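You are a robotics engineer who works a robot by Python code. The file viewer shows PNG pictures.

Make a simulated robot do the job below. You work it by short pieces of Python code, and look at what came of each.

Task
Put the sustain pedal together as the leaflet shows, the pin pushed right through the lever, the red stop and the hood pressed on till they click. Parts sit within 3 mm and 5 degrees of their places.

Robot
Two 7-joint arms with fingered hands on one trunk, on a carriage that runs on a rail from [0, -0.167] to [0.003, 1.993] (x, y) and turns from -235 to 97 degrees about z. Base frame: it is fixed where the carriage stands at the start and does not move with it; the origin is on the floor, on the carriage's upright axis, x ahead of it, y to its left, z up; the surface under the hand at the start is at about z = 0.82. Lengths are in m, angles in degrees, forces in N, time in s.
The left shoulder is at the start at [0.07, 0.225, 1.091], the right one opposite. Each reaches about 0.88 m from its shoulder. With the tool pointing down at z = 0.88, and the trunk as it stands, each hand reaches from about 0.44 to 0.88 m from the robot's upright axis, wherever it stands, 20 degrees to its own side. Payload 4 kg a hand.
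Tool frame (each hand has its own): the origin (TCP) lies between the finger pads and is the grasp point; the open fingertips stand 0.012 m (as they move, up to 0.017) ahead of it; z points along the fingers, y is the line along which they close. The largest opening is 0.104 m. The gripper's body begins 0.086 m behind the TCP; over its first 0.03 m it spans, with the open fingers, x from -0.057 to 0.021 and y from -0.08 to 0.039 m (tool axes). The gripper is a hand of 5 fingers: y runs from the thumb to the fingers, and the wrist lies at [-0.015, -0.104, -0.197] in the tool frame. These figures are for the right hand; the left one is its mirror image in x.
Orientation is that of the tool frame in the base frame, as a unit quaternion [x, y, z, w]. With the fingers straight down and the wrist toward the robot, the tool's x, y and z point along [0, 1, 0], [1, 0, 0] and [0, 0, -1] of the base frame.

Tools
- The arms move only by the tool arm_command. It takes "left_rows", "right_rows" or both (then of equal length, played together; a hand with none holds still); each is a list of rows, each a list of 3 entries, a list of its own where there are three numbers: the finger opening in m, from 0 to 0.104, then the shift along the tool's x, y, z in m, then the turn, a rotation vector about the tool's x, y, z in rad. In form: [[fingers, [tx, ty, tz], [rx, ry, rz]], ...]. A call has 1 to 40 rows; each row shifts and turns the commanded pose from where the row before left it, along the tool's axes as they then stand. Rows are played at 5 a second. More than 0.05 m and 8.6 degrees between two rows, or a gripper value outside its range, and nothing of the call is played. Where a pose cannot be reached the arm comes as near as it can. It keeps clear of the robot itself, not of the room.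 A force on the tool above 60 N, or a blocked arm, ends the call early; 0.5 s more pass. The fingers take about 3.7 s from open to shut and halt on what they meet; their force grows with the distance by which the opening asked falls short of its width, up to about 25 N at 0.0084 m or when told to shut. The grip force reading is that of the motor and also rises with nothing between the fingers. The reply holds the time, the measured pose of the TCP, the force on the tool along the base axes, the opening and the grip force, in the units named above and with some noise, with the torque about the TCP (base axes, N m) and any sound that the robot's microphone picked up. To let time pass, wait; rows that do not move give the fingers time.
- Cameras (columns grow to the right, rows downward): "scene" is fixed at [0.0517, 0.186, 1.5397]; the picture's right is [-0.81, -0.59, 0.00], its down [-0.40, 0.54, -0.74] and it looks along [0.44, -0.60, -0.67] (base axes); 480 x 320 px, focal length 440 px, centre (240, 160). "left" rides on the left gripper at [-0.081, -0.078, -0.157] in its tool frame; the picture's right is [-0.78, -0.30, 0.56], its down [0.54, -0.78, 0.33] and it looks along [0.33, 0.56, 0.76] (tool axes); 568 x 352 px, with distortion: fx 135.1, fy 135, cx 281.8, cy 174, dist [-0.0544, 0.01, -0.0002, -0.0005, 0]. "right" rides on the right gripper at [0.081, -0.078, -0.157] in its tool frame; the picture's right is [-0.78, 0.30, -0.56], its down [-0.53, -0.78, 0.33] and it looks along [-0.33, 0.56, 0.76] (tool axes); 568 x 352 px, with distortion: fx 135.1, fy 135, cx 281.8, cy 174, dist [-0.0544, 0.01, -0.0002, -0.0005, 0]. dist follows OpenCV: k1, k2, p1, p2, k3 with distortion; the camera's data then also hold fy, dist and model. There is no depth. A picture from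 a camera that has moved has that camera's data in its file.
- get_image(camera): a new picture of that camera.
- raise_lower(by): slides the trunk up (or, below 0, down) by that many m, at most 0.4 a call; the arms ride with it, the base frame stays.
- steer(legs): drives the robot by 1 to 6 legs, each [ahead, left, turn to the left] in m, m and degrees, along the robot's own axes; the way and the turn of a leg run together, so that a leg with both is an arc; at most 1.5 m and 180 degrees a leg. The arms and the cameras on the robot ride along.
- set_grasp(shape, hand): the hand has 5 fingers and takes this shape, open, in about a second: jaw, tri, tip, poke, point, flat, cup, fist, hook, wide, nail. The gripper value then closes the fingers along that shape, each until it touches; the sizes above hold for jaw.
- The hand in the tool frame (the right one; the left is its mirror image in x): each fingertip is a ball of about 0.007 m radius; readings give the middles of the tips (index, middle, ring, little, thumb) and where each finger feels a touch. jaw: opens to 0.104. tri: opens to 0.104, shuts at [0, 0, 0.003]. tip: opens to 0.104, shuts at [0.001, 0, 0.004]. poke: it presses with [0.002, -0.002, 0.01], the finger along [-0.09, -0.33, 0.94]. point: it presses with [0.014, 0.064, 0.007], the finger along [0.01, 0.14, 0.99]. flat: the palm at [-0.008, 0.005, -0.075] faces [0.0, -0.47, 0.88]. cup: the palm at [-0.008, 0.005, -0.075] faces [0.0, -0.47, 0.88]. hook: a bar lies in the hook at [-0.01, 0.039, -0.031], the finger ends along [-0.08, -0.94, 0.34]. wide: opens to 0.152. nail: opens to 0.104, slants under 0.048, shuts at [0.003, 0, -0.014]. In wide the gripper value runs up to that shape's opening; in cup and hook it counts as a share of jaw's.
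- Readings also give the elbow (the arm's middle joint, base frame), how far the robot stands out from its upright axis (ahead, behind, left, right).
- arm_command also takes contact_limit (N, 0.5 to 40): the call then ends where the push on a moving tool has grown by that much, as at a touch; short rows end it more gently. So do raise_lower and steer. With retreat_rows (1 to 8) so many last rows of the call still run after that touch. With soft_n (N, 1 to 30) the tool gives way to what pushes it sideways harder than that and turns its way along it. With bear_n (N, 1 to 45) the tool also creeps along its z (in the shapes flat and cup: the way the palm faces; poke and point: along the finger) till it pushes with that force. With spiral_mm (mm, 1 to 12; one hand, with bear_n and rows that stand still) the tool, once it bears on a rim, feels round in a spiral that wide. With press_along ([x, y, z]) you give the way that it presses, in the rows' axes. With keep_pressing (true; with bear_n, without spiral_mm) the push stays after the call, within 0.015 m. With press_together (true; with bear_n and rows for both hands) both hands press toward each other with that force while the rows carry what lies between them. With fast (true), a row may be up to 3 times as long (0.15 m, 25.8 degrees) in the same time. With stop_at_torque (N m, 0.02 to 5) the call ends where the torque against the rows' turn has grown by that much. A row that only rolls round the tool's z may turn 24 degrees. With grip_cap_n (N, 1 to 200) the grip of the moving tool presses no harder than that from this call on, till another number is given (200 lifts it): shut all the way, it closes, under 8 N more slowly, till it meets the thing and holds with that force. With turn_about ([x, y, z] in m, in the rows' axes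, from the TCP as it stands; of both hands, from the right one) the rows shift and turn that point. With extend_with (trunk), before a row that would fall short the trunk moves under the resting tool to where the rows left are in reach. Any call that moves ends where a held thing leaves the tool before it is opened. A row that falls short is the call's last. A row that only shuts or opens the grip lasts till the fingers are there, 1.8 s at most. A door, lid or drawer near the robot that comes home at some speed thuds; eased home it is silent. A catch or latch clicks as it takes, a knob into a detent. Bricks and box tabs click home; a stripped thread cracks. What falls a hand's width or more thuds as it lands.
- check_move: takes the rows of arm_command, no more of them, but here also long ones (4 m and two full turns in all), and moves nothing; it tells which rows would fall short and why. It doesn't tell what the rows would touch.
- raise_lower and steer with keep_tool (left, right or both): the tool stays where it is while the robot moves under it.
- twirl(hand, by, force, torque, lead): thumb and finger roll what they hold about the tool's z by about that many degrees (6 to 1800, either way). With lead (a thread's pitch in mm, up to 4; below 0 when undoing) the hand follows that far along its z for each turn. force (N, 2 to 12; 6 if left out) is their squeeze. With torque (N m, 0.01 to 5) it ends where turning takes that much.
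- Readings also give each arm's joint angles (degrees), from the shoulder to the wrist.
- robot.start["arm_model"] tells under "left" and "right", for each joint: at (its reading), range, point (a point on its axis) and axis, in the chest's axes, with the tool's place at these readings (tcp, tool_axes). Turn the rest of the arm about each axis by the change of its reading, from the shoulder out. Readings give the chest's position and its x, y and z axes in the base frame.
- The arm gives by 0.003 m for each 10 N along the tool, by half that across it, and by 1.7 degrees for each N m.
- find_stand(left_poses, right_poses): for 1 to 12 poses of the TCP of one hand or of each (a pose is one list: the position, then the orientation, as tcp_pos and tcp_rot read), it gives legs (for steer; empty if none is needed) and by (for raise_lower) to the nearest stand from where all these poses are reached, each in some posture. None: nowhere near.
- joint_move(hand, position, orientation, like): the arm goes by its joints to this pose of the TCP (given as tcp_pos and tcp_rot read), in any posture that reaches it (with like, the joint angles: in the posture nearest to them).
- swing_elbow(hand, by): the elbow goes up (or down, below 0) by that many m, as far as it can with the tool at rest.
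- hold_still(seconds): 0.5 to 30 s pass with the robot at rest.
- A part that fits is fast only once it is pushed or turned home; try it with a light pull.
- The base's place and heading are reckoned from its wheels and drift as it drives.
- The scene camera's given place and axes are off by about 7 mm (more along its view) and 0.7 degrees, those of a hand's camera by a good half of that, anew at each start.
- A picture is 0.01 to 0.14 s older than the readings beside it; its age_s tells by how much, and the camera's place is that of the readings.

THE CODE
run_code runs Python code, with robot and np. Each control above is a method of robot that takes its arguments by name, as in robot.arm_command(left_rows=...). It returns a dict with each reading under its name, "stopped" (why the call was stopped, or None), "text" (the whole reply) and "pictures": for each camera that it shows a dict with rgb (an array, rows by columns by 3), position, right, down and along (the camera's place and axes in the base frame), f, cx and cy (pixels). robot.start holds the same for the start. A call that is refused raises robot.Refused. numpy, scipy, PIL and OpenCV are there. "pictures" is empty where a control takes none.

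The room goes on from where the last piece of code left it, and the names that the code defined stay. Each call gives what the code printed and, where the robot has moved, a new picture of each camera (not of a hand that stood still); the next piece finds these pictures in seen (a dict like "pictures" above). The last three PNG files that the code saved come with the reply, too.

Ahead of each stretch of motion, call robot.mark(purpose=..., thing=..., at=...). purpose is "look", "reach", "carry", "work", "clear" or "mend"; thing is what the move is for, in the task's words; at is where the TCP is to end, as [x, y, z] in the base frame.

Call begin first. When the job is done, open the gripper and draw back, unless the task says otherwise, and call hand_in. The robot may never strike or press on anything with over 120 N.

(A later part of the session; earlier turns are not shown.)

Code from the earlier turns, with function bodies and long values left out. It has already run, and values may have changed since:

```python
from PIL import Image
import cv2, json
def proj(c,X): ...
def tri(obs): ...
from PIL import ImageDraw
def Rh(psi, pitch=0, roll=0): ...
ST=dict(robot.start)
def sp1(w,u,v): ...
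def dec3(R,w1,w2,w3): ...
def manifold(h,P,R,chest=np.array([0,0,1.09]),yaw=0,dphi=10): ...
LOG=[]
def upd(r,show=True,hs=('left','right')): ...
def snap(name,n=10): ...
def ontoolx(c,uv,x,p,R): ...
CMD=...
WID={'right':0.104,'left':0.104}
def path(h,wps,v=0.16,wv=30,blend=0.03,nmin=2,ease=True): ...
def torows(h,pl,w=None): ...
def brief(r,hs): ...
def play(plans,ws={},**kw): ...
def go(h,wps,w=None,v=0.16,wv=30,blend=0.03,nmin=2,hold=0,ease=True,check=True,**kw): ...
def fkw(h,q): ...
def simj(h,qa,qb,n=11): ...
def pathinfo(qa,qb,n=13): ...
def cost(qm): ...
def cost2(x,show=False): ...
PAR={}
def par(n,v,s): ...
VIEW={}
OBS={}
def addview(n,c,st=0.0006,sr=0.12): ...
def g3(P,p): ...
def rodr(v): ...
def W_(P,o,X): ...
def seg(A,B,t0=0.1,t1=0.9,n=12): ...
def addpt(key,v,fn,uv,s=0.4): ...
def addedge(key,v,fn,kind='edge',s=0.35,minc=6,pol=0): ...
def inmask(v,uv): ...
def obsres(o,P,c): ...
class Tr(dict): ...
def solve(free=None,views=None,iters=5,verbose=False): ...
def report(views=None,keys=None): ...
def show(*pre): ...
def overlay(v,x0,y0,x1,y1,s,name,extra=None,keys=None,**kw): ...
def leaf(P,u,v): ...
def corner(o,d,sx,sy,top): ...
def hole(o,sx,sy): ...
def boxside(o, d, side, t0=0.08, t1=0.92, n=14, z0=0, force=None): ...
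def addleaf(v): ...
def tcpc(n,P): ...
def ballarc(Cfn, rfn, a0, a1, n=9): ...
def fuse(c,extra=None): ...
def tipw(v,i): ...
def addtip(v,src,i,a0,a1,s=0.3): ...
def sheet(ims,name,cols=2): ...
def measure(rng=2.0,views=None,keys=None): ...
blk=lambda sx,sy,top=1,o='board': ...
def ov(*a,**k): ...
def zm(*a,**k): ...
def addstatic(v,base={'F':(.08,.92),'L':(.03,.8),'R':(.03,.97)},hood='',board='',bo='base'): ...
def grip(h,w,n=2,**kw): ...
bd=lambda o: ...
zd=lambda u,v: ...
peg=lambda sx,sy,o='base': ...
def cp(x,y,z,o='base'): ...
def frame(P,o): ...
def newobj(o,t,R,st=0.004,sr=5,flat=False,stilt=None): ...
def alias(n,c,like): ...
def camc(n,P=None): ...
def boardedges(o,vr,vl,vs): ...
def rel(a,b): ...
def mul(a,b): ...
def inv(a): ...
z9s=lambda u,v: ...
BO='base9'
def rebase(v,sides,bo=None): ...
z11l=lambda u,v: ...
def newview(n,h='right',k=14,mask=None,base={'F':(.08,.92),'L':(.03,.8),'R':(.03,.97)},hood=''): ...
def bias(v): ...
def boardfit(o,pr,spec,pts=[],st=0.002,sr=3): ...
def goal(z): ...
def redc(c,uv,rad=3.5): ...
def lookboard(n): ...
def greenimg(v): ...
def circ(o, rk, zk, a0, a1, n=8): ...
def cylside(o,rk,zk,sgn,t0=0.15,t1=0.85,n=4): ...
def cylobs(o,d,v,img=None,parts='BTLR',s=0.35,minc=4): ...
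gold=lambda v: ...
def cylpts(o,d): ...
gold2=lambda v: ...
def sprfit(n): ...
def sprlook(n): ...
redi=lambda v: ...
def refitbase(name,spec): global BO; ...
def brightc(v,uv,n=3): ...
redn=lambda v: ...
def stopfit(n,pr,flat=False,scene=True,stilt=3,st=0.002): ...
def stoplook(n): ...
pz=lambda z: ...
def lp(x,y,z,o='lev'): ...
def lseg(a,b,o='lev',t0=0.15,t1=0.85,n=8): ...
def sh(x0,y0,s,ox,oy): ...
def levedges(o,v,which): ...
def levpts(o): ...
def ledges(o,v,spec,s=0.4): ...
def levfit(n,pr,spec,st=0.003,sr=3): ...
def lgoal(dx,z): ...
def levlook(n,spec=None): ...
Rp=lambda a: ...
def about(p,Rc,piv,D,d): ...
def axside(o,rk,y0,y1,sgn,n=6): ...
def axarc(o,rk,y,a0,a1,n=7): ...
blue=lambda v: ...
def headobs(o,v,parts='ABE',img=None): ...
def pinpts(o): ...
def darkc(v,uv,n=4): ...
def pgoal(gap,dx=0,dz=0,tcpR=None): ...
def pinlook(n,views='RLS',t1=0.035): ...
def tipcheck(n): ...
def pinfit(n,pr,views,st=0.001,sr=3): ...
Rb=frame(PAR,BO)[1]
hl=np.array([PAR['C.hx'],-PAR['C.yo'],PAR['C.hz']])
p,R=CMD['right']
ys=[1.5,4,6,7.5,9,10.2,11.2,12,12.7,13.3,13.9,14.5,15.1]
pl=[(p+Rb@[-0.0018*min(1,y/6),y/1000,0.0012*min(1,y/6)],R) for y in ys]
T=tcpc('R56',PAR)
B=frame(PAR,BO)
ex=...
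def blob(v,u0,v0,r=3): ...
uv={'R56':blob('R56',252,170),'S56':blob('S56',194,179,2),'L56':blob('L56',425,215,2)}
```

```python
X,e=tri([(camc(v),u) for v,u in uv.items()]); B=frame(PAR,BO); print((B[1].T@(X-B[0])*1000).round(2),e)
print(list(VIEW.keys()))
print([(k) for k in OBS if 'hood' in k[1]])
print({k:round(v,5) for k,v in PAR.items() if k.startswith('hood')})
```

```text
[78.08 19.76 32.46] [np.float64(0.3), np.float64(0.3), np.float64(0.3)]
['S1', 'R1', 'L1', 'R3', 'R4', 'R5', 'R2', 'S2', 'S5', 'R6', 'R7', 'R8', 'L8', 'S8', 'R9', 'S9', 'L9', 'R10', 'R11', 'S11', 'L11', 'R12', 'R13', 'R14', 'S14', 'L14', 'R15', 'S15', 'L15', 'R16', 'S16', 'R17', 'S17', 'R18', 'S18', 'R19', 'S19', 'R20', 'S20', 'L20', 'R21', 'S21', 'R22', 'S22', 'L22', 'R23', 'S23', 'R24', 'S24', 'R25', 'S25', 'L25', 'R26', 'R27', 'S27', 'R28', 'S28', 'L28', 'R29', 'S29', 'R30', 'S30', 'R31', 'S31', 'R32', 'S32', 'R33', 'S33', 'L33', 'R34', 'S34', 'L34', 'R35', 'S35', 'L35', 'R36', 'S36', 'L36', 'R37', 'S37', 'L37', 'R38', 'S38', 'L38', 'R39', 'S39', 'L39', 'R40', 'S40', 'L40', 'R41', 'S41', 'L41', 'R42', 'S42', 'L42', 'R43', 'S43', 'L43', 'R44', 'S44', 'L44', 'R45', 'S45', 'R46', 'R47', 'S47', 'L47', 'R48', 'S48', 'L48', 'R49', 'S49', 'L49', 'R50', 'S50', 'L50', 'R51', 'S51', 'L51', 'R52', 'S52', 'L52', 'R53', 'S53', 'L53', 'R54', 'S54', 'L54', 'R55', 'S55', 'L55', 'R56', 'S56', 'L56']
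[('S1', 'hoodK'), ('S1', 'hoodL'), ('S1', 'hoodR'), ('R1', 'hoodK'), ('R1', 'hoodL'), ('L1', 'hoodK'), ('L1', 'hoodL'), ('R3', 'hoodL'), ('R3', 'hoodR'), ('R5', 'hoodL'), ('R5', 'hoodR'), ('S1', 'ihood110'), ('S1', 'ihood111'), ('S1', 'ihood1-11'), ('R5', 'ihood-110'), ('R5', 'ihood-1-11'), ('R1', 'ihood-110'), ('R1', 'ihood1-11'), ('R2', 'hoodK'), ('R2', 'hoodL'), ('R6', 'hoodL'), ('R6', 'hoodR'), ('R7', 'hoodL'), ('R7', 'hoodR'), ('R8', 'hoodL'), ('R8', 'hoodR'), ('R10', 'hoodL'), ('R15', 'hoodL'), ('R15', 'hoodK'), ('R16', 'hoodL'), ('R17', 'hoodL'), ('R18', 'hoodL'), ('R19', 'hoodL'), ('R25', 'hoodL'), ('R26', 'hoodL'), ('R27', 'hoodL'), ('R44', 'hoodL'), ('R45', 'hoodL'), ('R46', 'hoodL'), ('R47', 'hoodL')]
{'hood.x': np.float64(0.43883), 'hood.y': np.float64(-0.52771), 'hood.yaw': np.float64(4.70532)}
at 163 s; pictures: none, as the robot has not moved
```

```python
sheet([zm(VIEW['R53'],175,65,285,118,8,gain=1.6),zm(VIEW['R53'],255,108,335,150,8,gain=1.8),zm(VIEW['R53'],295,220,365,350,5,gain=3.5),zm(VIEW['R56'],305,215,370,330,6,gain=3.5),zm(VIEW['S1'],240,112,310,172,10,gain=3)],'a.png',3)
for v in VIEW:
    if v[0]=='R':
        c=camc(v); hp=frame(PAR,'hood'); uvh=proj(c,hp[0]+[0,0,0.02]); print(v,(hp[1].T@(c['position']-hp[0])*1000).round(0),np.round(uvh), '| base',(B[1].T@(c['position']-B[0])*1000).round(0))
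```

```text
R1 [-166.  227.  410.] [281. 201.] | base [-196.  -28.  410.]
R3 [-84. 139. 216.] [297. 243.] | base [-96. -96. 216.]
R4 [-358.  197.  328.] [345. 230.] | base [-376. -102.  328.]
R5 [-84. 142. 216.] [298. 245.] | base [-97. -93. 216.]
R2 [-166.  228.  410.] [281. 202.] | base [-196.  -28.  410.]
R6 [-85. 131. 187.] [305. 243.] | base [ -95. -104.  187.]
R7 [-86. 131. 173.] [311. 246.] | base [ -96. -104.  173.]
R8 [-86. 131. 173.] [311. 246.] | base [ -96. -104.  173.]
R9 [-24. 276. 208.] [341. 252.] | base [-69.  51. 208.]
R10 [-36. 221. 176.] [340. 247.] | base [-68.  -5. 176.]
R11 [ 91. 217. 208.] [310. 171.] | base [ 57.  20. 208.]
R12 [103. 216. 182.] [323. 172.] | base [ 68.  22. 182.]
R13 [ 98. 216. 154.] [334. 165.] | base [ 64.  21. 154.]
R14 [ 99. 215. 174.] [326. 169.] | base [ 64.  20. 174.]
R15 [148. 258. 173.] [310. 115.] | base [103.  73. 173.]
R16 [148. 260. 169.] [312. 113.] | base [102.  75. 169.]
R17 [149. 258. 167.] [312. 113.] | base [104.  73. 167.]
R18 [150. 259. 168.] [312. 113.] | base [104.  74. 168.]
R19 [149. 260. 164.] [313. 112.] | base [103.  75. 164.]
R20 [ 56. 463. 178.] [403. 291.] | base [-34. 252. 178.]
R21 [ 57. 463. 154.] [416. 295.] | base [-33. 252. 154.]
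R22 [-66. 306. 177.] [365. 240.] | base [-117.   71.  177.]
R23 [-64. 305. 172.] [366. 241.] | base [-114.   70.  172.]
R24 [-65. 306. 163.] [371. 240.] | base [-116.   71.  163.]
R25 [-155.   90.  174.] [322. 233.] | base [-154. -159.  174.]
R26 [-158.   92.  155.] [334. 233.] | base [-157. -158.  155.]
R27 [-156.   91.  154.] [334. 233.] | base [-156. -159.  154.]
R28 [-162.  246.  169.] [369. 323.] | base [-197.  -10.  169.]
R29 [-163.  245.  168.] [370. 323.] | base [-197.  -11.  168.]
R30 [-161.  245.  162.] [373. 326.] | base [-196.  -11.  162.]
R31 [-163.  244.  171.] [367. 321.] | base [-197.  -12.  171.]
R32 [-162.  244.  164.] [372. 323.] | base [-196.  -11.  164.]
R33 [-93. 257. 199.] [-3578. 17959.] | base [-132.   17.  199.]
R34 [-93. 254. 178.] [-31170. 174621.] | base [-131.   15.  178.]
R35 [-93. 254. 178.] [-30569. 171812.] | base [-131.   14.  178.]
R36 [-78. 151. 216.] [206. 495.] | base [-93. -83. 216.]
R37 [-79. 151. 207.] [207. 522.] | base [-94. -83. 207.]
R38 [-74. 148. 208.] [207. 528.] | base [-88. -85. 208.]
R39 [-71. 152. 200.] [206. 548.] | base [-86. -80. 200.]
R40 [-70. 151. 198.] [206. 549.] | base [-86. -81. 198.]
R41 [-70. 151. 198.] [205. 557.] | base [-85. -80. 198.]
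R42 [-69. 156. 198.] [196. 596.] | base [-86. -76. 198.]
R43 [-69. 157. 199.] [193. 603.] | base [-85. -74. 199.]
R44 [ 61. 106. 236.] [251. 287.] | base [ 53. -94. 236.]
R45 [ 61. 104. 204.] [259. 296.] | base [ 53. -97. 204.]
R46 [ 61. 104. 182.] [266. 305.] | base [ 53. -97. 182.]
R47 [ 62. 103. 192.] [262. 302.] | base [ 54. -97. 192.]
R48 [ 49. 223. 199.] [321. 270.] | base [ 14.  17. 199.]
R49 [ 51. 231. 195.] [326. 272.] | base [ 14.  25. 195.]
R50 [ 51. 232. 198.] [325. 271.] | base [ 14.  25. 198.]
R51 [ 51. 232. 198.] [325. 271.] | base [ 14.  25. 198.]
R52 [ 51. 234. 198.] [326. 271.] | base [ 14.  27. 198.]
R53 [ 55. 245. 197.] [330. 273.] | base [ 15.  39. 197.]
R54 [ 59. 268. 197.] [337. 276.] | base [ 14.  62. 197.]
R55 [ 38. 257. 197.] [334. 263.] | base [ -5.  47. 197.]
R56 [ 38. 269. 199.] [337. 262.] | base [ -7.  59. 199.]
at 163 s; pictures: a.png
```

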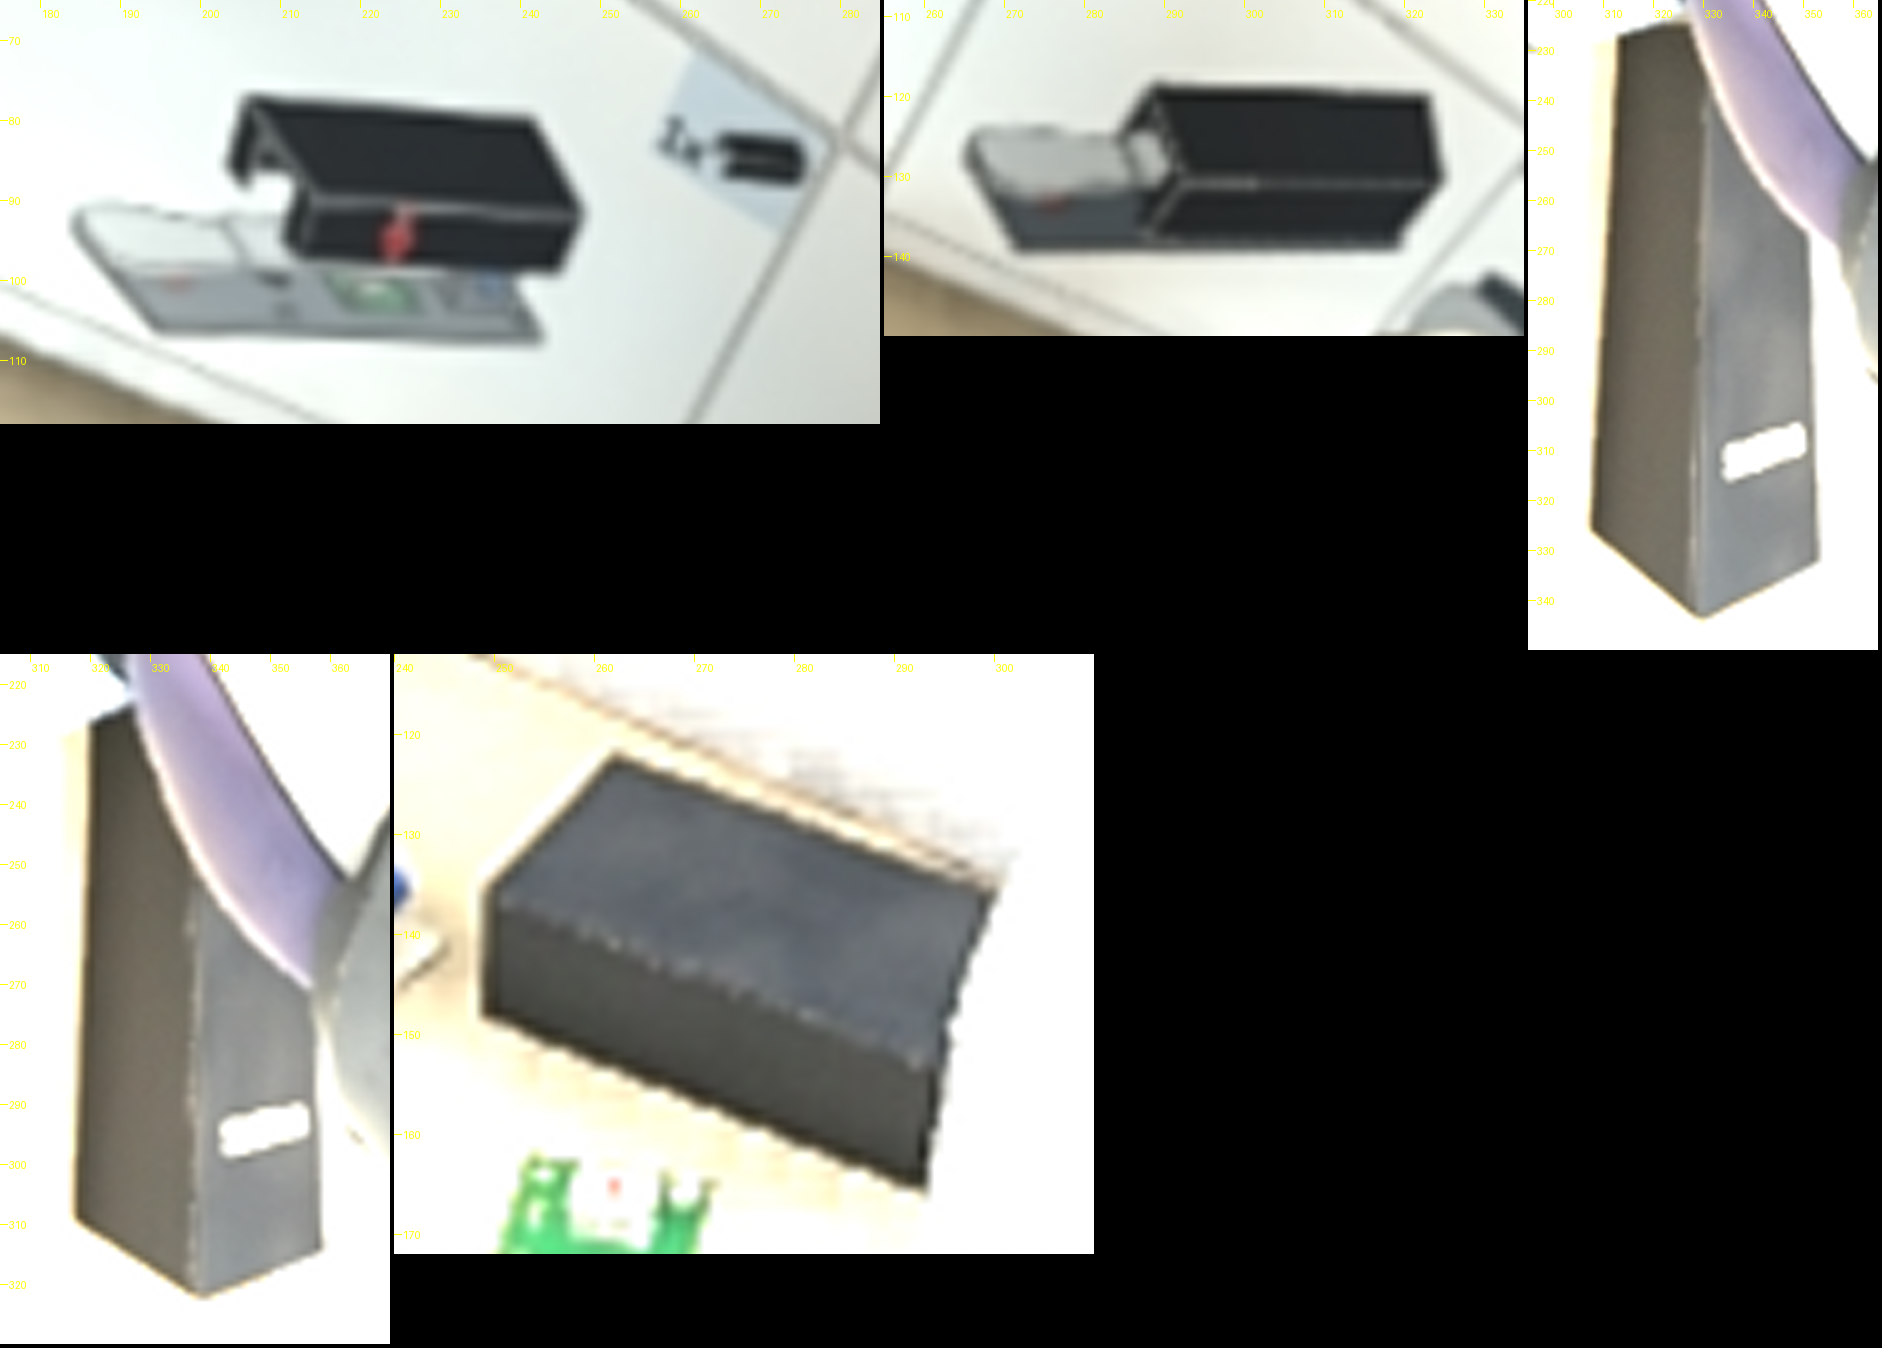

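```python
def hedge(o,a,b,t0,t1,n):
    """edge of the hood between corners a and b, each (sx,sy,top)"""
    f=lambda P,s:[s[0]*P['H.L']/2,s[1]*P['H.W']/2,s[2]*P['H.t']]
    return lambda P,c:W_(P,o,seg(f(P,a),f(P,b),t0,t1,n))
HV=['R48','R49','R51','R53','R54','R55','R56']
for v in HV:
    addedge('hoodL!',v,hedge('hood',(-1,1,0),(1,1,0),.05,.92,14),s=0.3)
    addedge('hoodR!',v,hedge('hood',(-1,-1,1),(1,-1,1),.04,.36,7),s=0.3)
    addedge('hoodFt!',v,hedge('hood',(-1,-1,1),(-1,1,1),.15,.85,7),s=0.3)
    addedge('hoodFv!',v,hedge('hood',(-1,1,0),(-1,1,1),.15,.85,6),s=0.3)
    addedge('hoodKv!',v,hedge('hood',(1,1,0),(1,1,1),.1,.25,3),s=0.3)
measure(2.5,views=HV,keys=['hood']); report(HV,['hood'])
solve(free=['hood.','H.'],iters=3); measure(1.3,keys=['hood']); solve(free=['hood.','H.'],iters=3); show('hood.','H.')
report([v for v in VIEW if any(k[0]==v and k[1].startswith('hood') for k in OBS)],['hood'])
sheet([ov(v,*box,5,gain=2.5,keys=['hood']) for v,box in[('R48',(285,205,360,345)),('R56',(300,205,375,345)),('R45',(205,215,300,352)),('R26',(290,170,390,320)),('R15',(280,70,350,170)),('R7',(275,195,360,320))]],'a.png',3)
```

```text
R48  hoodL![14:-0.48] hoodR![7:-0.10] hoodFt![7:-1.15] hoodFv![6:-0.03]
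R49  hoodL![14:-0.11] hoodR![7:0.39] hoodFt![7:-2.11] hoodFv![6:0.28]
R51  hoodL![14:-0.15] hoodR![7:0.25] hoodFt![7:-1.74] hoodFv![6:0.11]
R53  hoodL![14:-0.25] hoodR![7:0.30] hoodFt![7:-1.75] hoodFv![6:0.18] hoodKv![3:0.05]
R54  hoodL![14:-0.22] hoodR![7:0.40] hoodFt![7:-1.68] hoodFv![6:0.11] hoodKv![3:1.37]
R55  hoodL![14:-0.21] hoodR![7:0.37] hoodFt![7:-1.48] hoodFv![6:0.15]
R56  hoodL![14:-0.24] hoodR![7:0.32] hoodFt![7:-1.55] hoodFv![6:0.29] hoodKv![2:0.62]
hood.x=439.82±0.09  hood.y=-528.99±0.09  hood.yaw=4.67±0.07
H.L=155.74±0.20  H.W=62.69±0.16  H.t=42.43±0.11
S1  hoodK[14:-0.13] hoodL[11:-0.09] hoodR[9:0.06]
R1  hoodL[14:-0.05]
L1  hoodK[14:1.10] hoodL[5:0.26]
R3  hoodL[7:0.14] hoodR[10:0.12]
R5  hoodL[7:0.10] hoodR[10:0.09]
R2  hoodL[14:-0.03]
R6  hoodL[7:0.11] hoodR[9:0.08]
R7  hoodL[7:0.05] hoodR[5:0.10]
R8  hoodL[7:-0.05] hoodR[5:0.12]
R10  hoodL[7:0.05]
R15  hoodL[14:-0.09] hoodK[14:-0.65]
R16  hoodL[14:-0.01]
R17  hoodL[14:-0.02]
R18  hoodL[14:-0.05]
R19  hoodL[14:-0.02]
R25 
R26 
R27  hoodL[1:0.35]
R44  hoodL[14:0.06]
R45  hoodL[13:0.02]
R46  hoodL[12:0.01]
R47  hoodL[12:0.01]
R48  hoodL![14:-0.44] hoodR![7:-0.43] hoodFt![7:0.51] hoodFv![6:-0.25]
R49  hoodL![14:-0.06] hoodR![7:0.01] hoodFt![7:-0.36] hoodFv![6:0.08]
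R51  hoodL![14:-0.11] hoodR![7:-0.05] hoodFt![7:-0.00] hoodFv![6:-0.11]
R53  hoodL![14:-0.21] hoodR![7:-0.12] hoodFt![7:-0.05] hoodFv![6:-0.03] hoodKv![3:-0.81]
R54  hoodL![14:-0.18] hoodR![7:-0.07] hoodFt![7:-0.04] hoodFv![6:-0.08] hoodKv![3:0.57]
R55  hoodL![13:-0.18] hoodR![7:-0.08] hoodFt![7:-0.07] hoodFv![6:-0.03]
R56  hoodL![14:-0.22] hoodR![7:-0.13] hoodFt![7:-0.18] hoodFv![6:0.11] hoodKv![2:-0.05]
at 163 s; pictures: a.png
```

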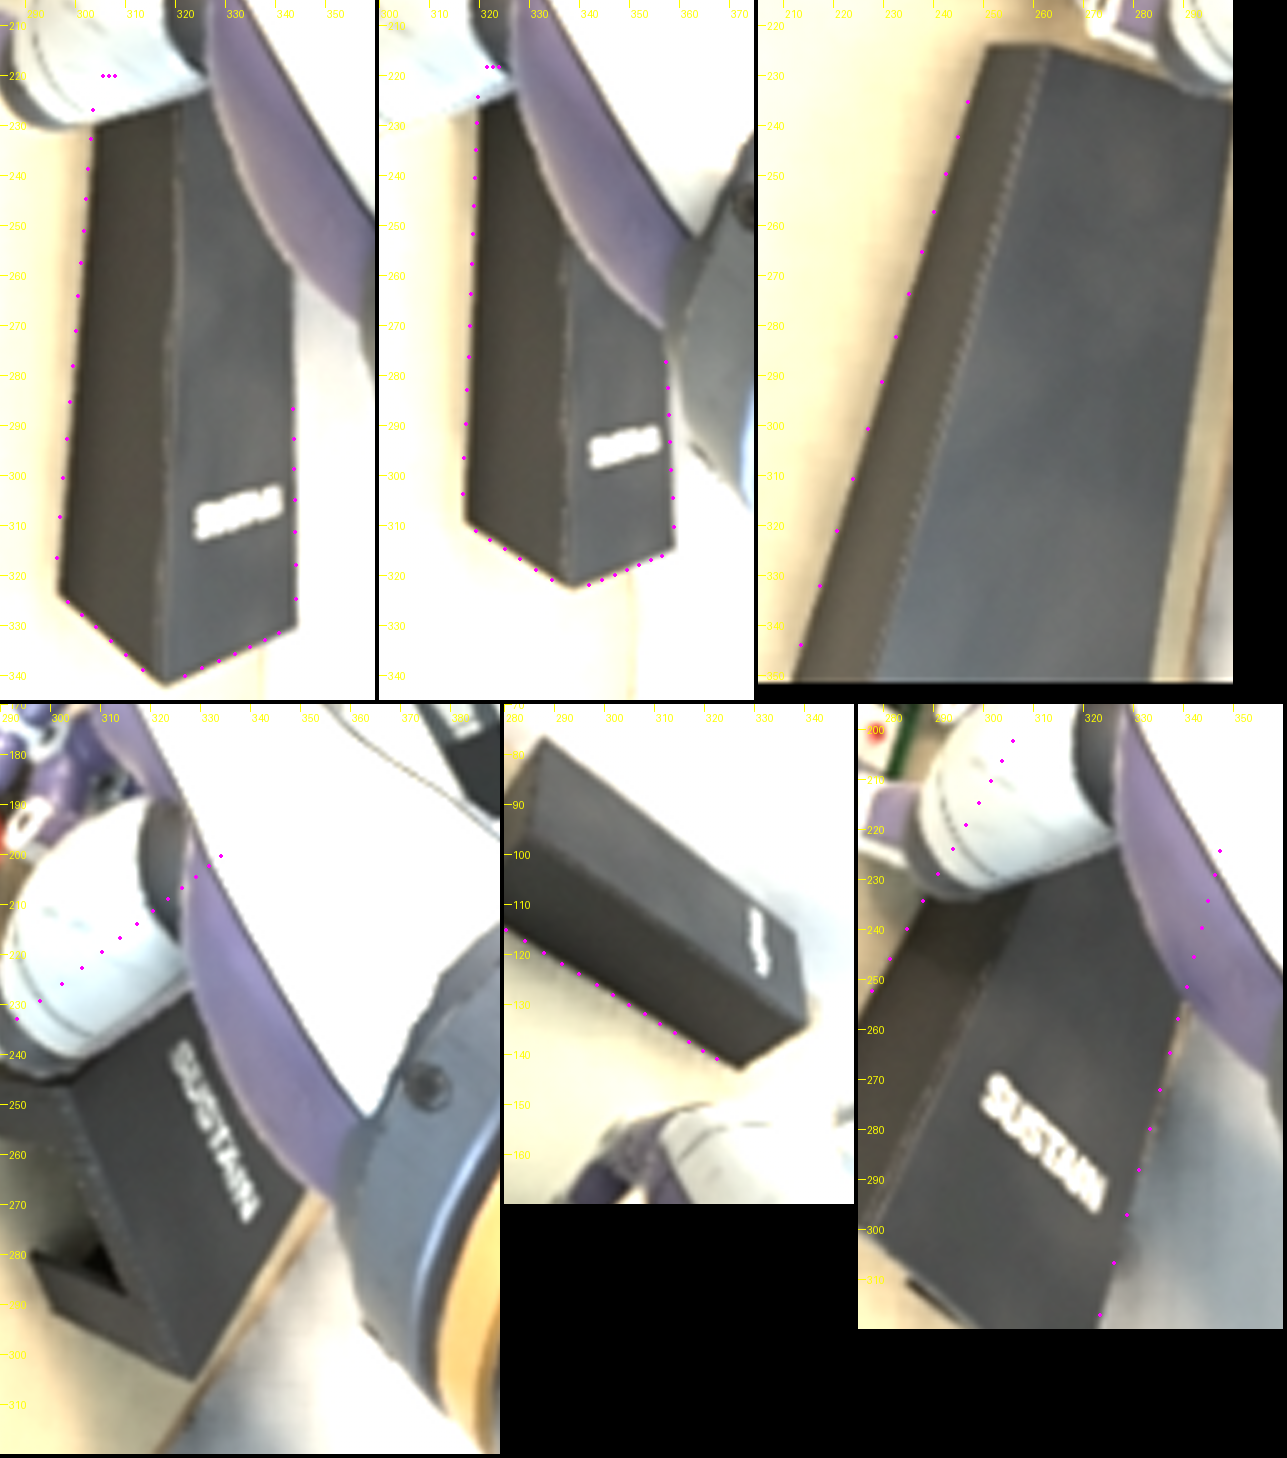

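```python
for v in HV: OBS.pop((v,'hoodKv!'))
for k in [k for k in OBS if k[1].startswith('ihood')]: OBS.pop(k)
for v in('R44','R45','R46','R47'):
    addedge('hoodR!',v,hedge('hood',(-1,-1,1),(1,-1,1),.45,.85,9),s=0.3)
    addedge('hoodKt!',v,hedge('hood',(1,1,1),(1,-1,1),.1,.5,6),s=0.3)
    addedge('hoodKv!',v,hedge('hood',(1,1,0),(1,1,1),.2,.8,4),s=0.3)
for v in('R15','R16','R19'):
    addedge('hoodR!',v,hedge('hood',(-1,-1,1),(1,-1,1),.08,.92,12),s=0.3)
    addedge('hoodFt!',v,hedge('hood',(-1,-1,1),(-1,1,1),.15,.85,6),s=0.3)
    addedge('hoodFv!',v,hedge('hood',(-1,1,0),(-1,1,1),.2,.8,5),s=0.3)
    addedge('hoodKv!',v,hedge('hood',(1,-1,0),(1,-1,1),.2,.8,4),s=0.3)
for v in('R25','R26','R27'):
    addedge('hoodR!',v,hedge('hood',(-1,-1,1),(1,-1,1),.03,.2,6),s=0.3)
    addedge('hoodFv!',v,hedge('hood',(-1,-1,0),(-1,-1,1),.15,.85,6),s=0.3)
VS=[v for v in VIEW if any(k[0]==v and k[1].startswith('hood') for k in OBS)]
for g in(2.0,1.3):
    measure(g,keys=['hood']); solve(free=['hood.','H.']+[v+'.' for v in VS if v[0]=='R'],views=VS,iters=3)
show('hood.','H.'); report(VS,['hood'])
sheet([ov(v,*box,5,gain=2.5,keys=['hood']) for v,box in[('R44',(205,205,310,352)),('R46',(205,215,320,352)),('R26',(270,200,370,320)),('R15',(250,60,350,170)),('R25',(260,200,360,320))]]+[ov('L1',455,200,545,300,5,gain=2,keys=['hood'])],'a.png',3)
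```

```text
hood.x=440.57±0.06  hood.y=-529.27±0.08  hood.yaw=4.67±0.06
H.L=157.00±0.11  H.W=63.25±0.13  H.t=41.89±0.11
S1  hoodK[14:0.22] hoodL[11:-0.07] hoodR[9:0.07]
R1  hoodL[14:-0.03]
L1  hoodK[4:0.38] hoodL[5:0.26]
R3  hoodL[7:0.06] hoodR[10:0.02]
R5  hoodL[7:0.06] hoodR[10:-0.01]
R2  hoodL[14:-0.01]
R6  hoodL[7:0.11] hoodR[9:0.03]
R7  hoodL[6:0.04] hoodR[6:0.14]
R8  hoodL[6:-0.05] hoodR[4:0.09]
R10  hoodL[7:0.06]
R15  hoodL[14:-0.08] hoodK[14:-0.06] hoodR![12:0.00] hoodFt![6:0.04] hoodFv![5:0.11] hoodKv![4:-0.08]
R16  hoodL[14:-0.04] hoodR![12:0.05] hoodFt![6:0.01] hoodFv![5:0.14] hoodKv![4:-0.05]
R17  hoodL[14:-0.04]
R18  hoodL[14:-0.07]
R19  hoodL[14:-0.05] hoodR![12:0.04] hoodFt![6:-0.01] hoodFv![5:0.16] hoodKv![4:-0.02]
R25  hoodR![6:0.12] hoodFv![6:-0.06]
R26  hoodR![6:0.02] hoodFv![6:-0.02]
R27  hoodL[1:0.65] hoodR![6:-0.08] hoodFv![6:0.01]
R44  hoodL[14:0.05] hoodR![9:-0.01] hoodKt![3:0.16] hoodKv![4:0.06]
R45  hoodL[13:0.00] hoodR![9:0.00] hoodKt![6:0.09] hoodKv![4:-0.04]
R46  hoodL[12:0.05] hoodR![9:-0.05] hoodKt![1:0.93] hoodKv![4:-0.10]
R47  hoodL[12:0.01] hoodR![9:-0.06] hoodKt![6:0.13] hoodKv![4:-0.02]
R48  hoodL![13:-0.11] hoodR![7:-0.02] hoodFt![7:0.01] hoodFv![6:-0.02]
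R49  hoodL![14:0.02] hoodR![7:-0.02] hoodFt![7:-0.00] hoodFv![6:0.02]
R51  hoodL![14:0.00] hoodR![7:-0.00] hoodFt![7:0.02] hoodFv![6:0.00]
R53  hoodL![14:-0.06] hoodR![7:-0.02] hoodFt![7:0.00] hoodFv![6:0.02]
R54  hoodL![14:-0.05] hoodR![7:0.02] hoodFt![7:-0.02] hoodFv![6:-0.01]
R55  hoodL![13:-0.05] hoodR![7:0.00] hoodFt![7:0.00] hoodFv![6:-0.00]
R56  hoodL![14:-0.08] hoodR![7:-0.06] hoodFt![7:-0.02] hoodFv![6:0.02]
at 163 s; pictures: a.png
```

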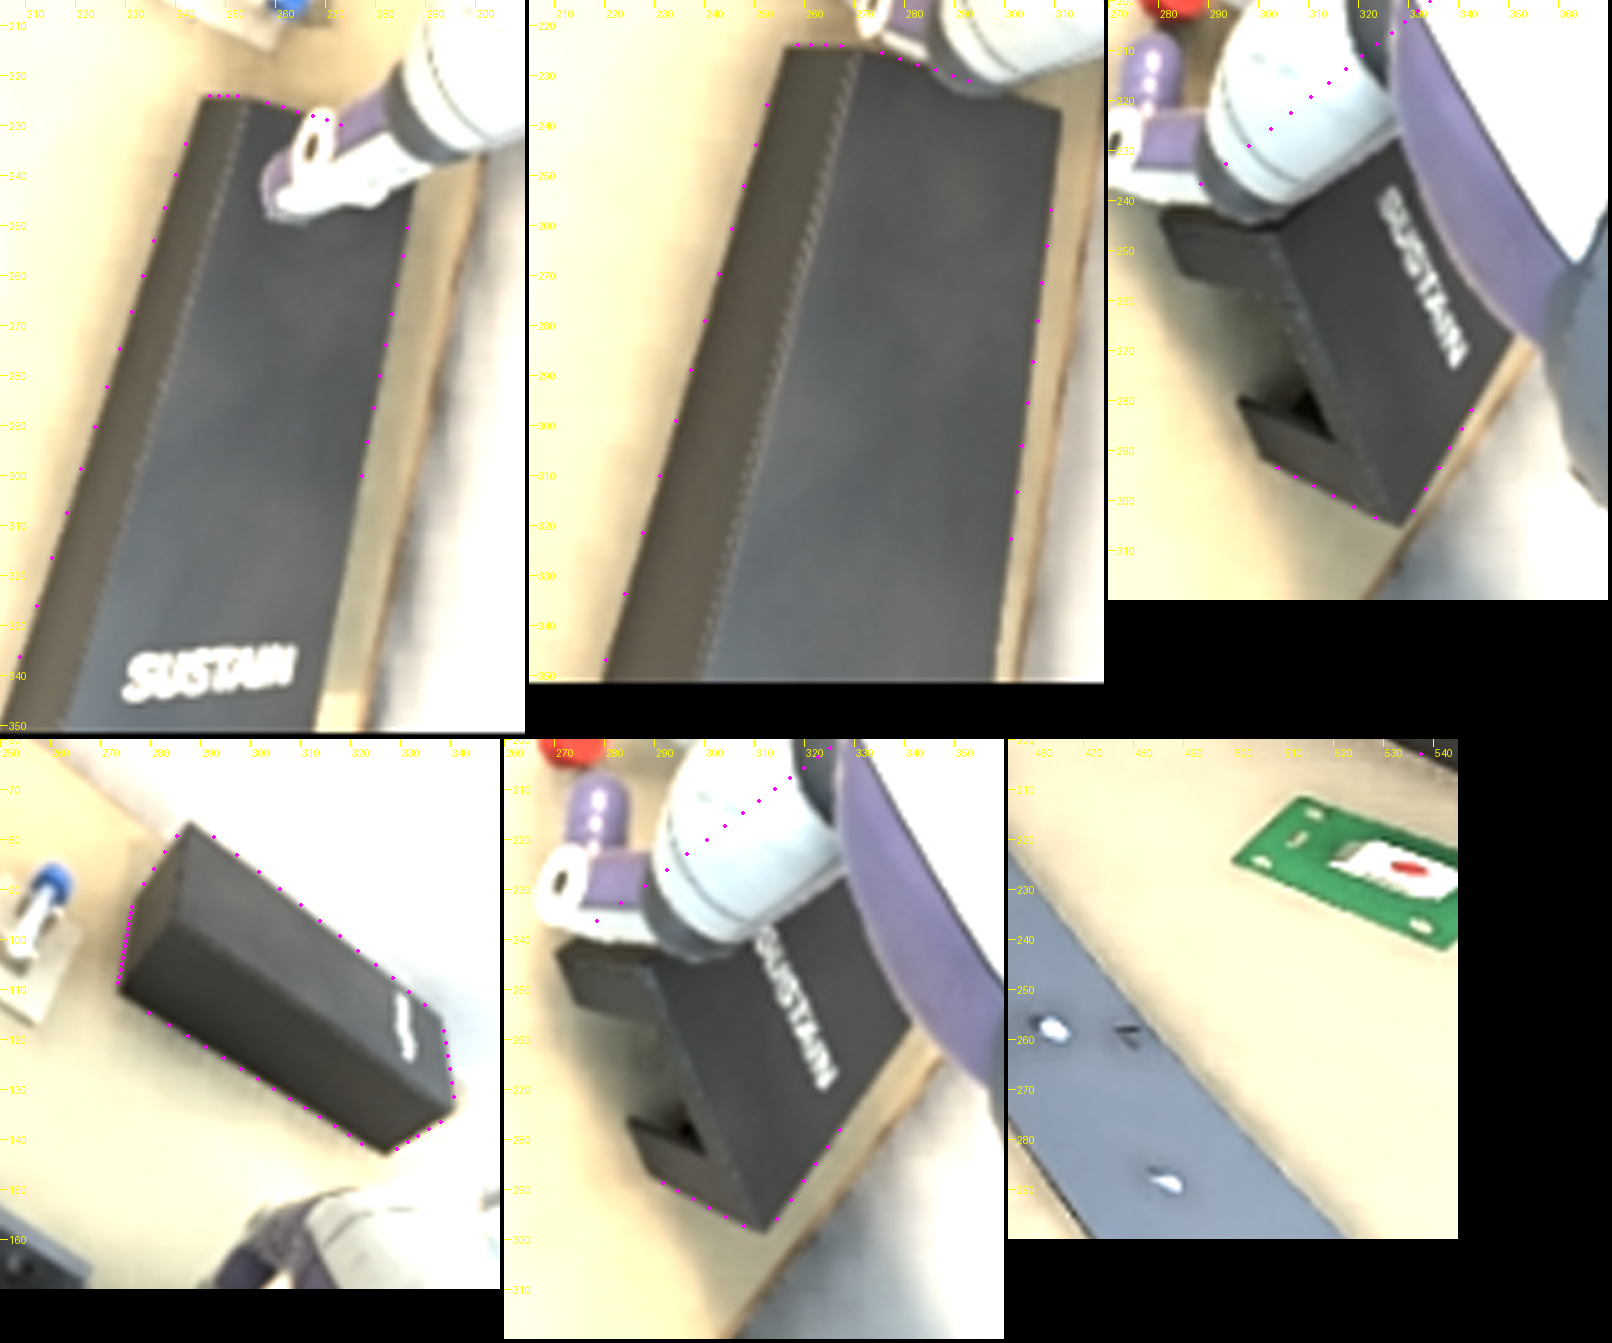

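```python
def bo_of(v):
    for (vv,k),o in OBS.items():
        if vv==v and k.startswith('base'):
            cl=dict(zip(o['fn'].__code__.co_freevars,[c.cell_contents for c in o['fn'].__closure__])); return cl['o']
    return BO
def rect(v,x0,x1,y0,y1,z,s=10,gain=3,bo=None,pts=None,st=5):
    bo=bo or bo_of(v); xs=np.arange(x0,x1,1/s); ys=np.arange(y1,y0,-1/s); X,Y=np.meshgrid(xs,ys)
    u=proj(camc(v),W_(PAR,bo,np.c_[X.ravel(),Y.ravel(),np.full(X.size,z)]/1000)).reshape(*X.shape,2).astype(np.float32)
    im=Image.fromarray(np.clip(cv2.remap(VIEW[v]['rgb'].astype(np.float32),u[...,0],u[...,1],cv2.INTER_CUBIC)*gain,0,255).astype(np.uint8)); d=ImageDraw.Draw(im)
    for x in range(-(-x0//st)*st,x1,st): d.line([((x-x0)*s,0),((x-x0)*s,6)],fill=(255,255,0)); d.text(((x-x0)*s+2,6),str(x),fill=(255,0,0))
    for y in range(-(-y0//st)*st,y1,st): d.line([(0,(y1-y)*s),(6,(y1-y)*s)],fill=(255,255,0)); d.text((8,(y1-y)*s-5),str(y),fill=(255,0,0))
    d.text((40,im.height-14),v+' z=%g'%z,fill=(255,0,0))
    if pts is not None:
        t,R=frame(PAR,bo); C=R.T@(camc(v)['position']-t)*1000
        for q in pts:
            q=np.array(q,float); q=C+(q-C)*(z-C[2])/(q[2]-C[2]); a,b=(q[0]-x0)*s,(y1-q[1])*s; d.ellipse([a-1.5,b-1.5,a+1.5,b+1.5],fill=(255,0,255))
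    return im
sheet([rect(v,88,124,-38,38,8.2,9,gain=2.6) for v in('R13','R19','R54','R46','R11')]+[rect(v,-50,-14,-38,38,8.2,9,gain=2.6) for v in('R10','R24','R30','R7','R13')],'a.png',5)
```

```text
at 163 s; pictures: a.png
```

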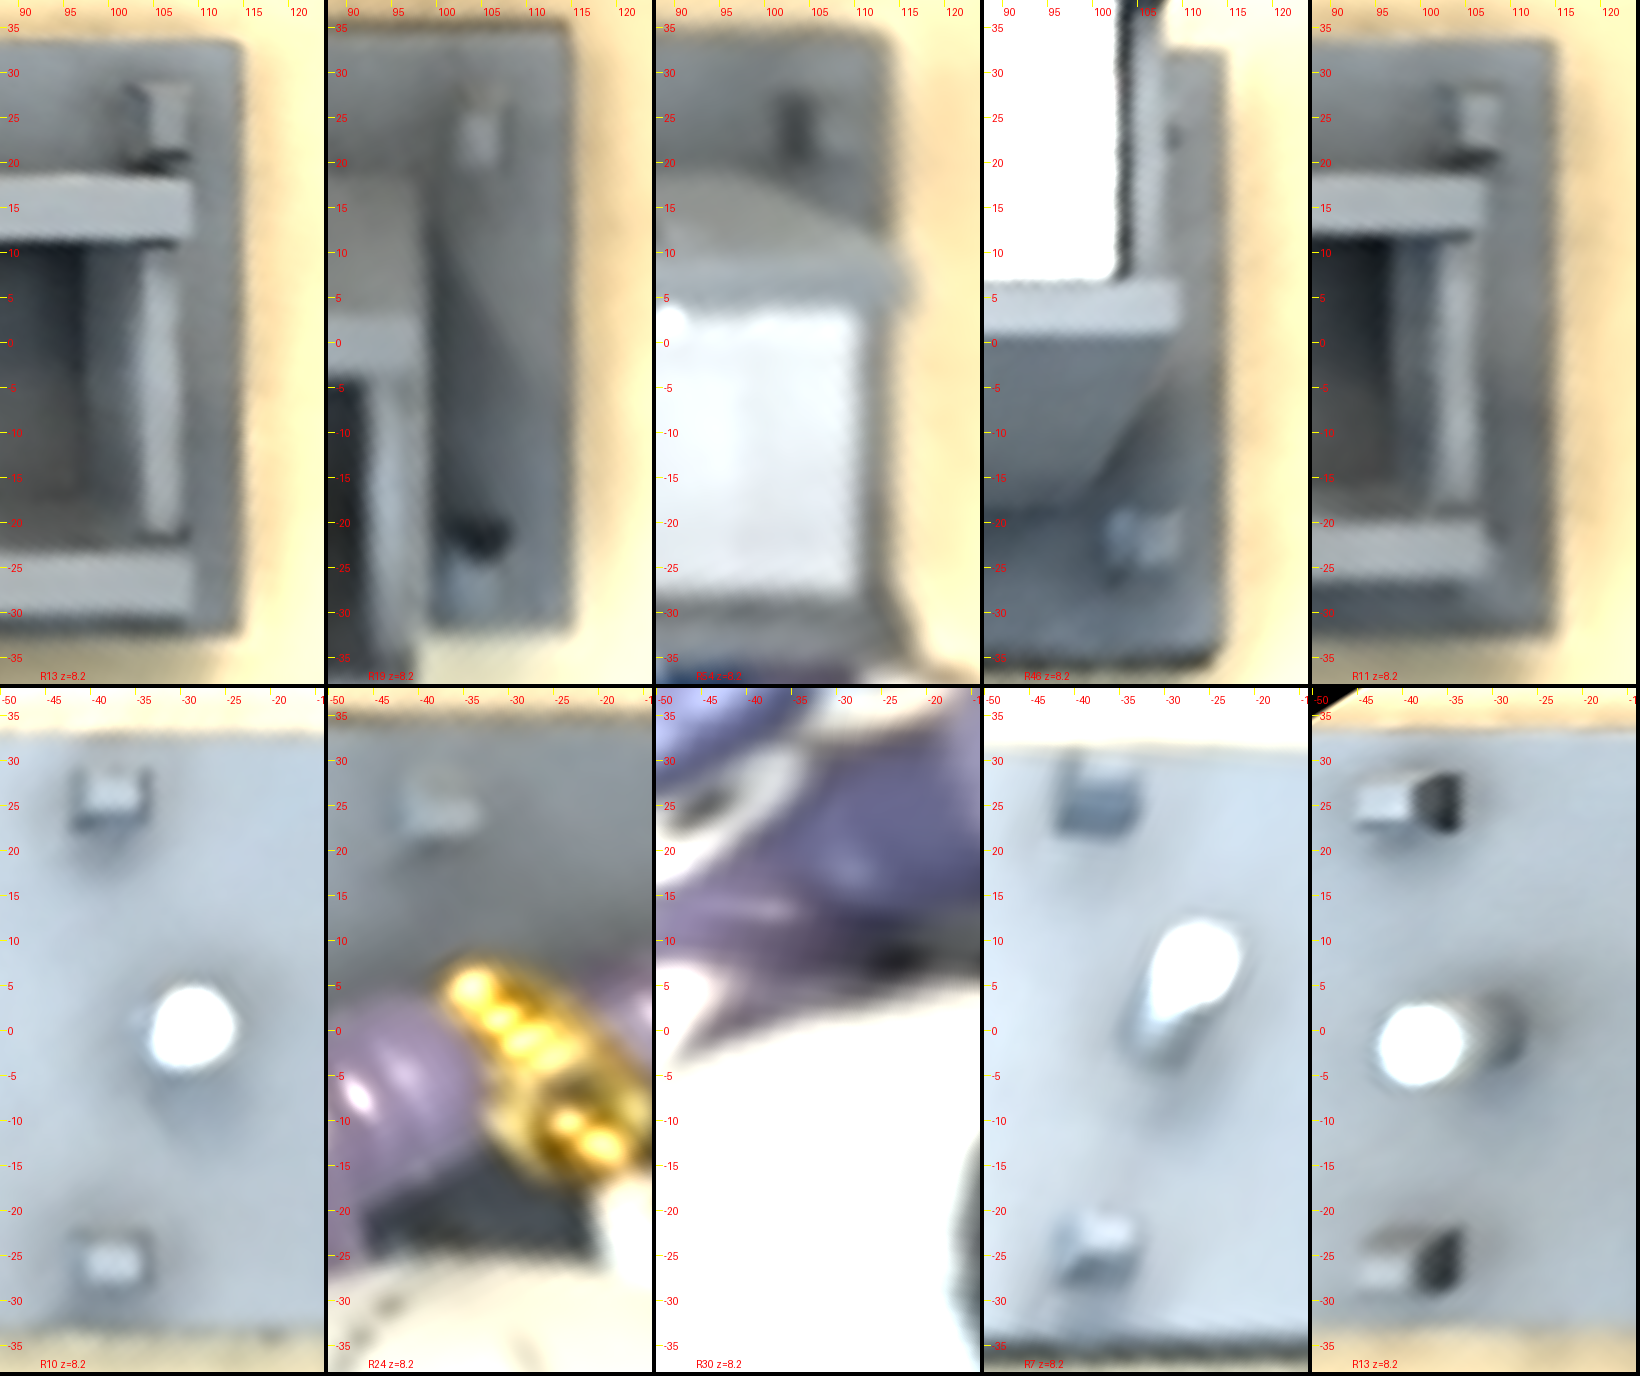

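```python
for l in LOG:
    if l.get('right_shape')=='tri': print(l['time'],l['right_width'],l['right_finger_force'],l['right_force'],(np.array(l['right_fingertips'])*1000).round(0).tolist())
hp=frame(PAR,'hood'); psi_h=PAR['hood.yaw']-90; Rg=Rh(psi_h); zt=0.8209
pg=hp[0]+hp[1]@[0.002,0,0.030]; print(pg,hp[0])
p,R=CMD['right']
pp=W_(PAR,BO,[0.0328+0.002,0,0.0082+0.030]); Rp=Rh(PAR[BO+'.yaw']-90)
wps=[(p+Rb@[0,-0.014,0.004],R),(p+Rb@[-0.005,-0.035,0.05],Rh(-20)),(pg+[0,0,0.05],Rg),(pg,Rg),(pg+[0,0,0.065],Rg),(pp+[0,0,0.055],Rp),(pp,Rp)]
print(robot.check_move(right_rows=torows('right',wps,0.08))['text'])
```

```text
106.2 0.0943 0.0 [-0.2, -0.6, -0.3] [[8.0, 58.0, 2.0], [-10.0, 52.0, 4.0], [-24.0, -7.0, -55.0], [-37.0, -9.0, -62.0], [0.0, -58.0, 2.0]]
109.3 0.0428 0.1 [-0.2, -0.4, 0.5] [[8.0, 28.0, 4.0], [-9.0, 28.0, 4.0], [-25.0, -8.0, -56.0], [-37.0, -9.0, -62.0], [-0.0, -29.0, 3.0]]
111.5 0.0428 0.1 [0.4, 0.5, -0.6] [[8.0, 28.0, 4.0], [-9.0, 28.0, 4.0], [-25.0, -8.0, -56.0], [-37.0, -9.0, -62.0], [-0.0, -29.0, 3.0]]
112.2 0.0428 0.1 [-0.6, -0.2, 4.6] [[8.0, 28.0, 4.0], [-9.0, 28.0, 4.0], [-25.0, -8.0, -56.0], [-37.0, -9.0, -62.0], [-0.0, -29.0, 3.0]]
114.4 0.0182 9.7 [-0.6, -1.1, 2.6] [[9.0, 13.0, 4.0], [-9.0, 15.0, 4.0], [-24.0, -8.0, -62.0], [-36.0, -8.0, -67.0], [0.0, -22.0, 3.0]]
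115.6 0.0171 10.4 [-0.6, 0.5, -1.1] [[8.0, 14.0, 5.0], [-8.0, 14.0, 3.0], [-25.0, -5.0, -65.0], [-37.0, -6.0, -72.0], [1.0, -22.0, 3.0]]
117.6 0.0171 10.1 [0.5, 0.6, -1.3] [[8.0, 14.0, 5.0], [-8.0, 14.0, 3.0], [-25.0, -5.0, -65.0], [-37.0, -6.0, -72.0], [1.0, -22.0, 3.0]]
121.0 0.0177 10.2 [0.5, 0.5, -1.7] [[9.0, 13.0, 4.0], [-9.0, 14.0, 3.0], [-25.0, -5.0, -65.0], [-37.0, -6.0, -72.0], [0.0, -22.0, 3.0]]
122.5 0.018 10.2 [0.5, 0.8, -1.5] [[9.0, 13.0, 4.0], [-9.0, 14.0, 3.0], [-25.0, -5.0, -65.0], [-37.0, -6.0, -72.0], [0.0, -22.0, 3.0]]
123.8 0.0175 10.1 [0.6, 1.0, -2.4] [[9.0, 13.0, 4.0], [-9.0, 14.0, 3.0], [-25.0, -5.0, -65.0], [-37.0, -6.0, -72.0], [0.0, -22.0, 3.0]]
125.5 0.0175 9.6 [-0.1, 0.2, -1.6] [[9.0, 13.0, 4.0], [-9.0, 14.0, 3.0], [-25.0, -5.0, -65.0], [-37.0, -6.0, -72.0], [0.0, -22.0, 3.0]]
126.3 0.0178 9.8 [0.1, 0.8, 1.0] [[9.0, 13.0, 4.0], [-9.0, 14.0, 3.0], [-25.0, -5.0, -65.0], [-37.0, -6.0, -72.0], [0.0, -22.0, 3.0]]
127.6 0.019 3.6 [0.5, 0.6, 3.2] [[9.0, 14.0, 4.0], [-9.0, 14.0, 4.0], [-25.0, -5.0, -64.0], [-35.0, -7.0, -69.0], [1.0, -23.0, 3.0]]
129.2 0.0406 0.0 [0.0, 0.0, -0.5] [[9.0, 28.0, 4.0], [-9.0, 29.0, 4.0], [-25.0, -8.0, -56.0], [-38.0, -8.0, -63.0], [-0.0, -29.0, 2.0]]
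130.1 0.0413 0.0 [-0.3, -0.8, -0.2] [[9.0, 28.0, 4.0], [-9.0, 29.0, 4.0], [-25.0, -8.0, -56.0], [-37.0, -8.0, -62.0], [-0.0, -29.0, 2.0]]
131.0 0.0423 0.0 [0.0, 0.0, 0.0] [[9.0, 28.0, 4.0], [-9.0, 29.0, 4.0], [-25.0, -8.0, -56.0], [-37.0, -8.0, -62.0], [0.0, -29.0, 2.0]]
135.3 0.0421 0.2 [-0.1, -0.3, 1.1] [[9.0, 28.0, 4.0], [-9.0, 29.0, 4.0], [-25.0, -8.0, -56.0], [-37.0, -8.0, -62.0], [-0.0, -29.0, 4.0]]
[ 0.44256826 -0.52910938  0.85094101] [ 0.44057489 -0.5292721   0.82094101]
every row is in reach
right fingertips at the last pose, as now bent (base frame): [[0.485, -0.337, 0.855], [0.48, -0.314, 0.907], [0.464, -0.308, 0.915], [0.454, -0.305, 0.921], [0.491, -0.3, 0.856]]
at 163 s; pictures: scene
```

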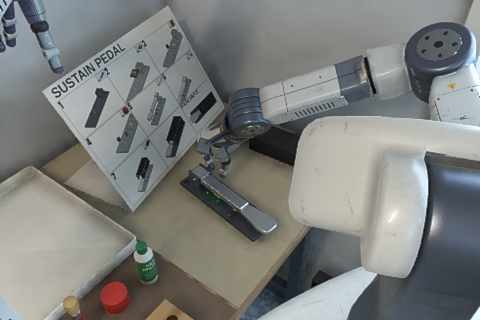

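```python
p,R=CMD['right']
pg=hp[0]+hp[1]@[0.002,-0.002,0.030]
robot.mark(purpose='reach',thing='hood',at=pg.tolist())
wps=[(p+Rb@[0,-0.016,0.004],R),(p+Rb@[-0.003,-0.05,0.04],Rh(-22)),(pg+[0,0,0.048],Rg)]
pl=path('right',wps,0.14,34,0.012); n=len(pl)
ws=[0.022]*3+[0.1]*(n-3)
print(n,robot.check_move(right_rows=torows('right',pl,ws))['text'])
r=go('right',wps,w=ws,v=0.14,wv=34,blend=0.012)
if r and not r['stopped']:
    upd(robot.set_grasp(shape='tri',hand='right'),False); WID['right']=0.104; print(ST['right_fingertips'])
```

```text
14 every row is in reach
right fingertips at the last pose, as now bent (base frame): [[0.445, -0.547, 0.895], [0.434, -0.526, 0.947], [0.418, -0.524, 0.955], [0.407, -0.523, 0.961], [0.442, -0.51, 0.896]]
t 166.5 stopped: None
  right pos [ 0.4442 -0.5285  0.8984] d(mm) [ 1.5  2.6 -0.5] drot [ 0.12 -0.11  0.26] F [0.8, -0.3, 0.2] T [0.02, 0.02, 0.07] w 0.0955 gf 0.1
    idx [-0.0004, 0.0545, 0.0036] th [0.0001, -0.0587, 0.0014] q [111.9, 34.8, -123.7, 86.9, 73.5, -81.7, 110.6] elbow [0.1215, -0.495, 1.1893] chest z 1.0941
  >> right joints allow a turn about the tool's z of: [90.0, -180.0]
[[0.0089, 0.0589, 0.0032], [-0.0093, 0.0529, 0.0044], [-0.0252, -0.0074, -0.056], [-0.0363, -0.0091, -0.0613], [-0.0001, -0.0599, 0.0015]]
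at 167 s; pictures: scene, right
```

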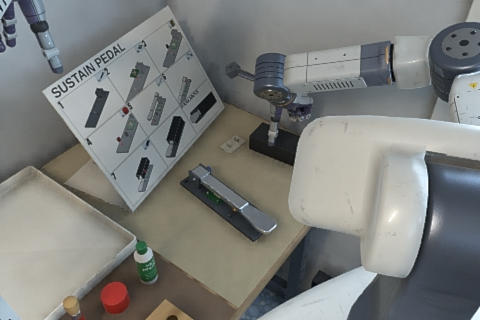

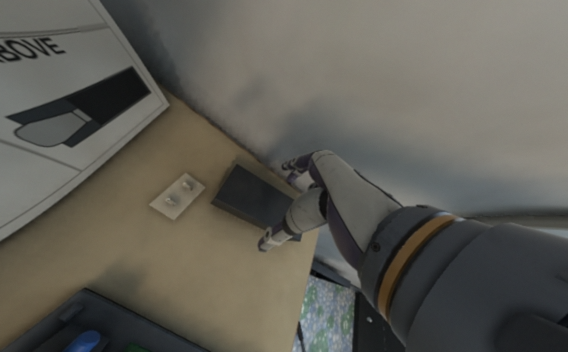

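```python
newview('R57',base={},hood='',k=14); alias('S57',snap('scene',6),'S1'); alias('L57',snap('left',16),'L1')
def boxpts(o,n=8):
    out=[]
    for a,b in[((-1,1,0),(1,1,0)),((-1,1,1),(1,1,1)),((-1,-1,1),(1,-1,1)),((1,1,0),(1,-1,0)),((1,1,1),(1,-1,1)),((-1,1,1),(-1,-1,1))]: out.append(hedge(o,a,b,0,1,n if a[0]!=b[0] else 4)(PAR,0))
    return np.vstack(out)
bp=np.array([W_(PAR,BO,[sx*PAR['B.L']/2,sy*PAR['B.W']/2,PAR['B.t']]) for sx in(-1,1) for sy in(-1,1)])
ex=np.vstack([pinpts('pnhome'),boxpts('hood'),bp])
sheet([ov('R57',195,140,325,260,5,gain=2.2,keys=['zz'],extra=ex),ov('R57',20,275,170,352,5,gain=2.5,keys=['zz'],extra=ex),ov('S57',175,155,225,200,12,gain=2,keys=['zz'],extra=ex),ov('L57',405,190,465,230,12,gain=1.8,keys=['zz'],extra=ex),ov('R57',0,55,175,160,5,gain=2)],'a.png')
```

```text
R57 tcp by vision [ 0.4444 -0.5286  0.8978] minus cmd [ 1.7  2.5 -1.1] [ 0.04 -0.1   0.47]
at 167 s; pictures: a.png
```

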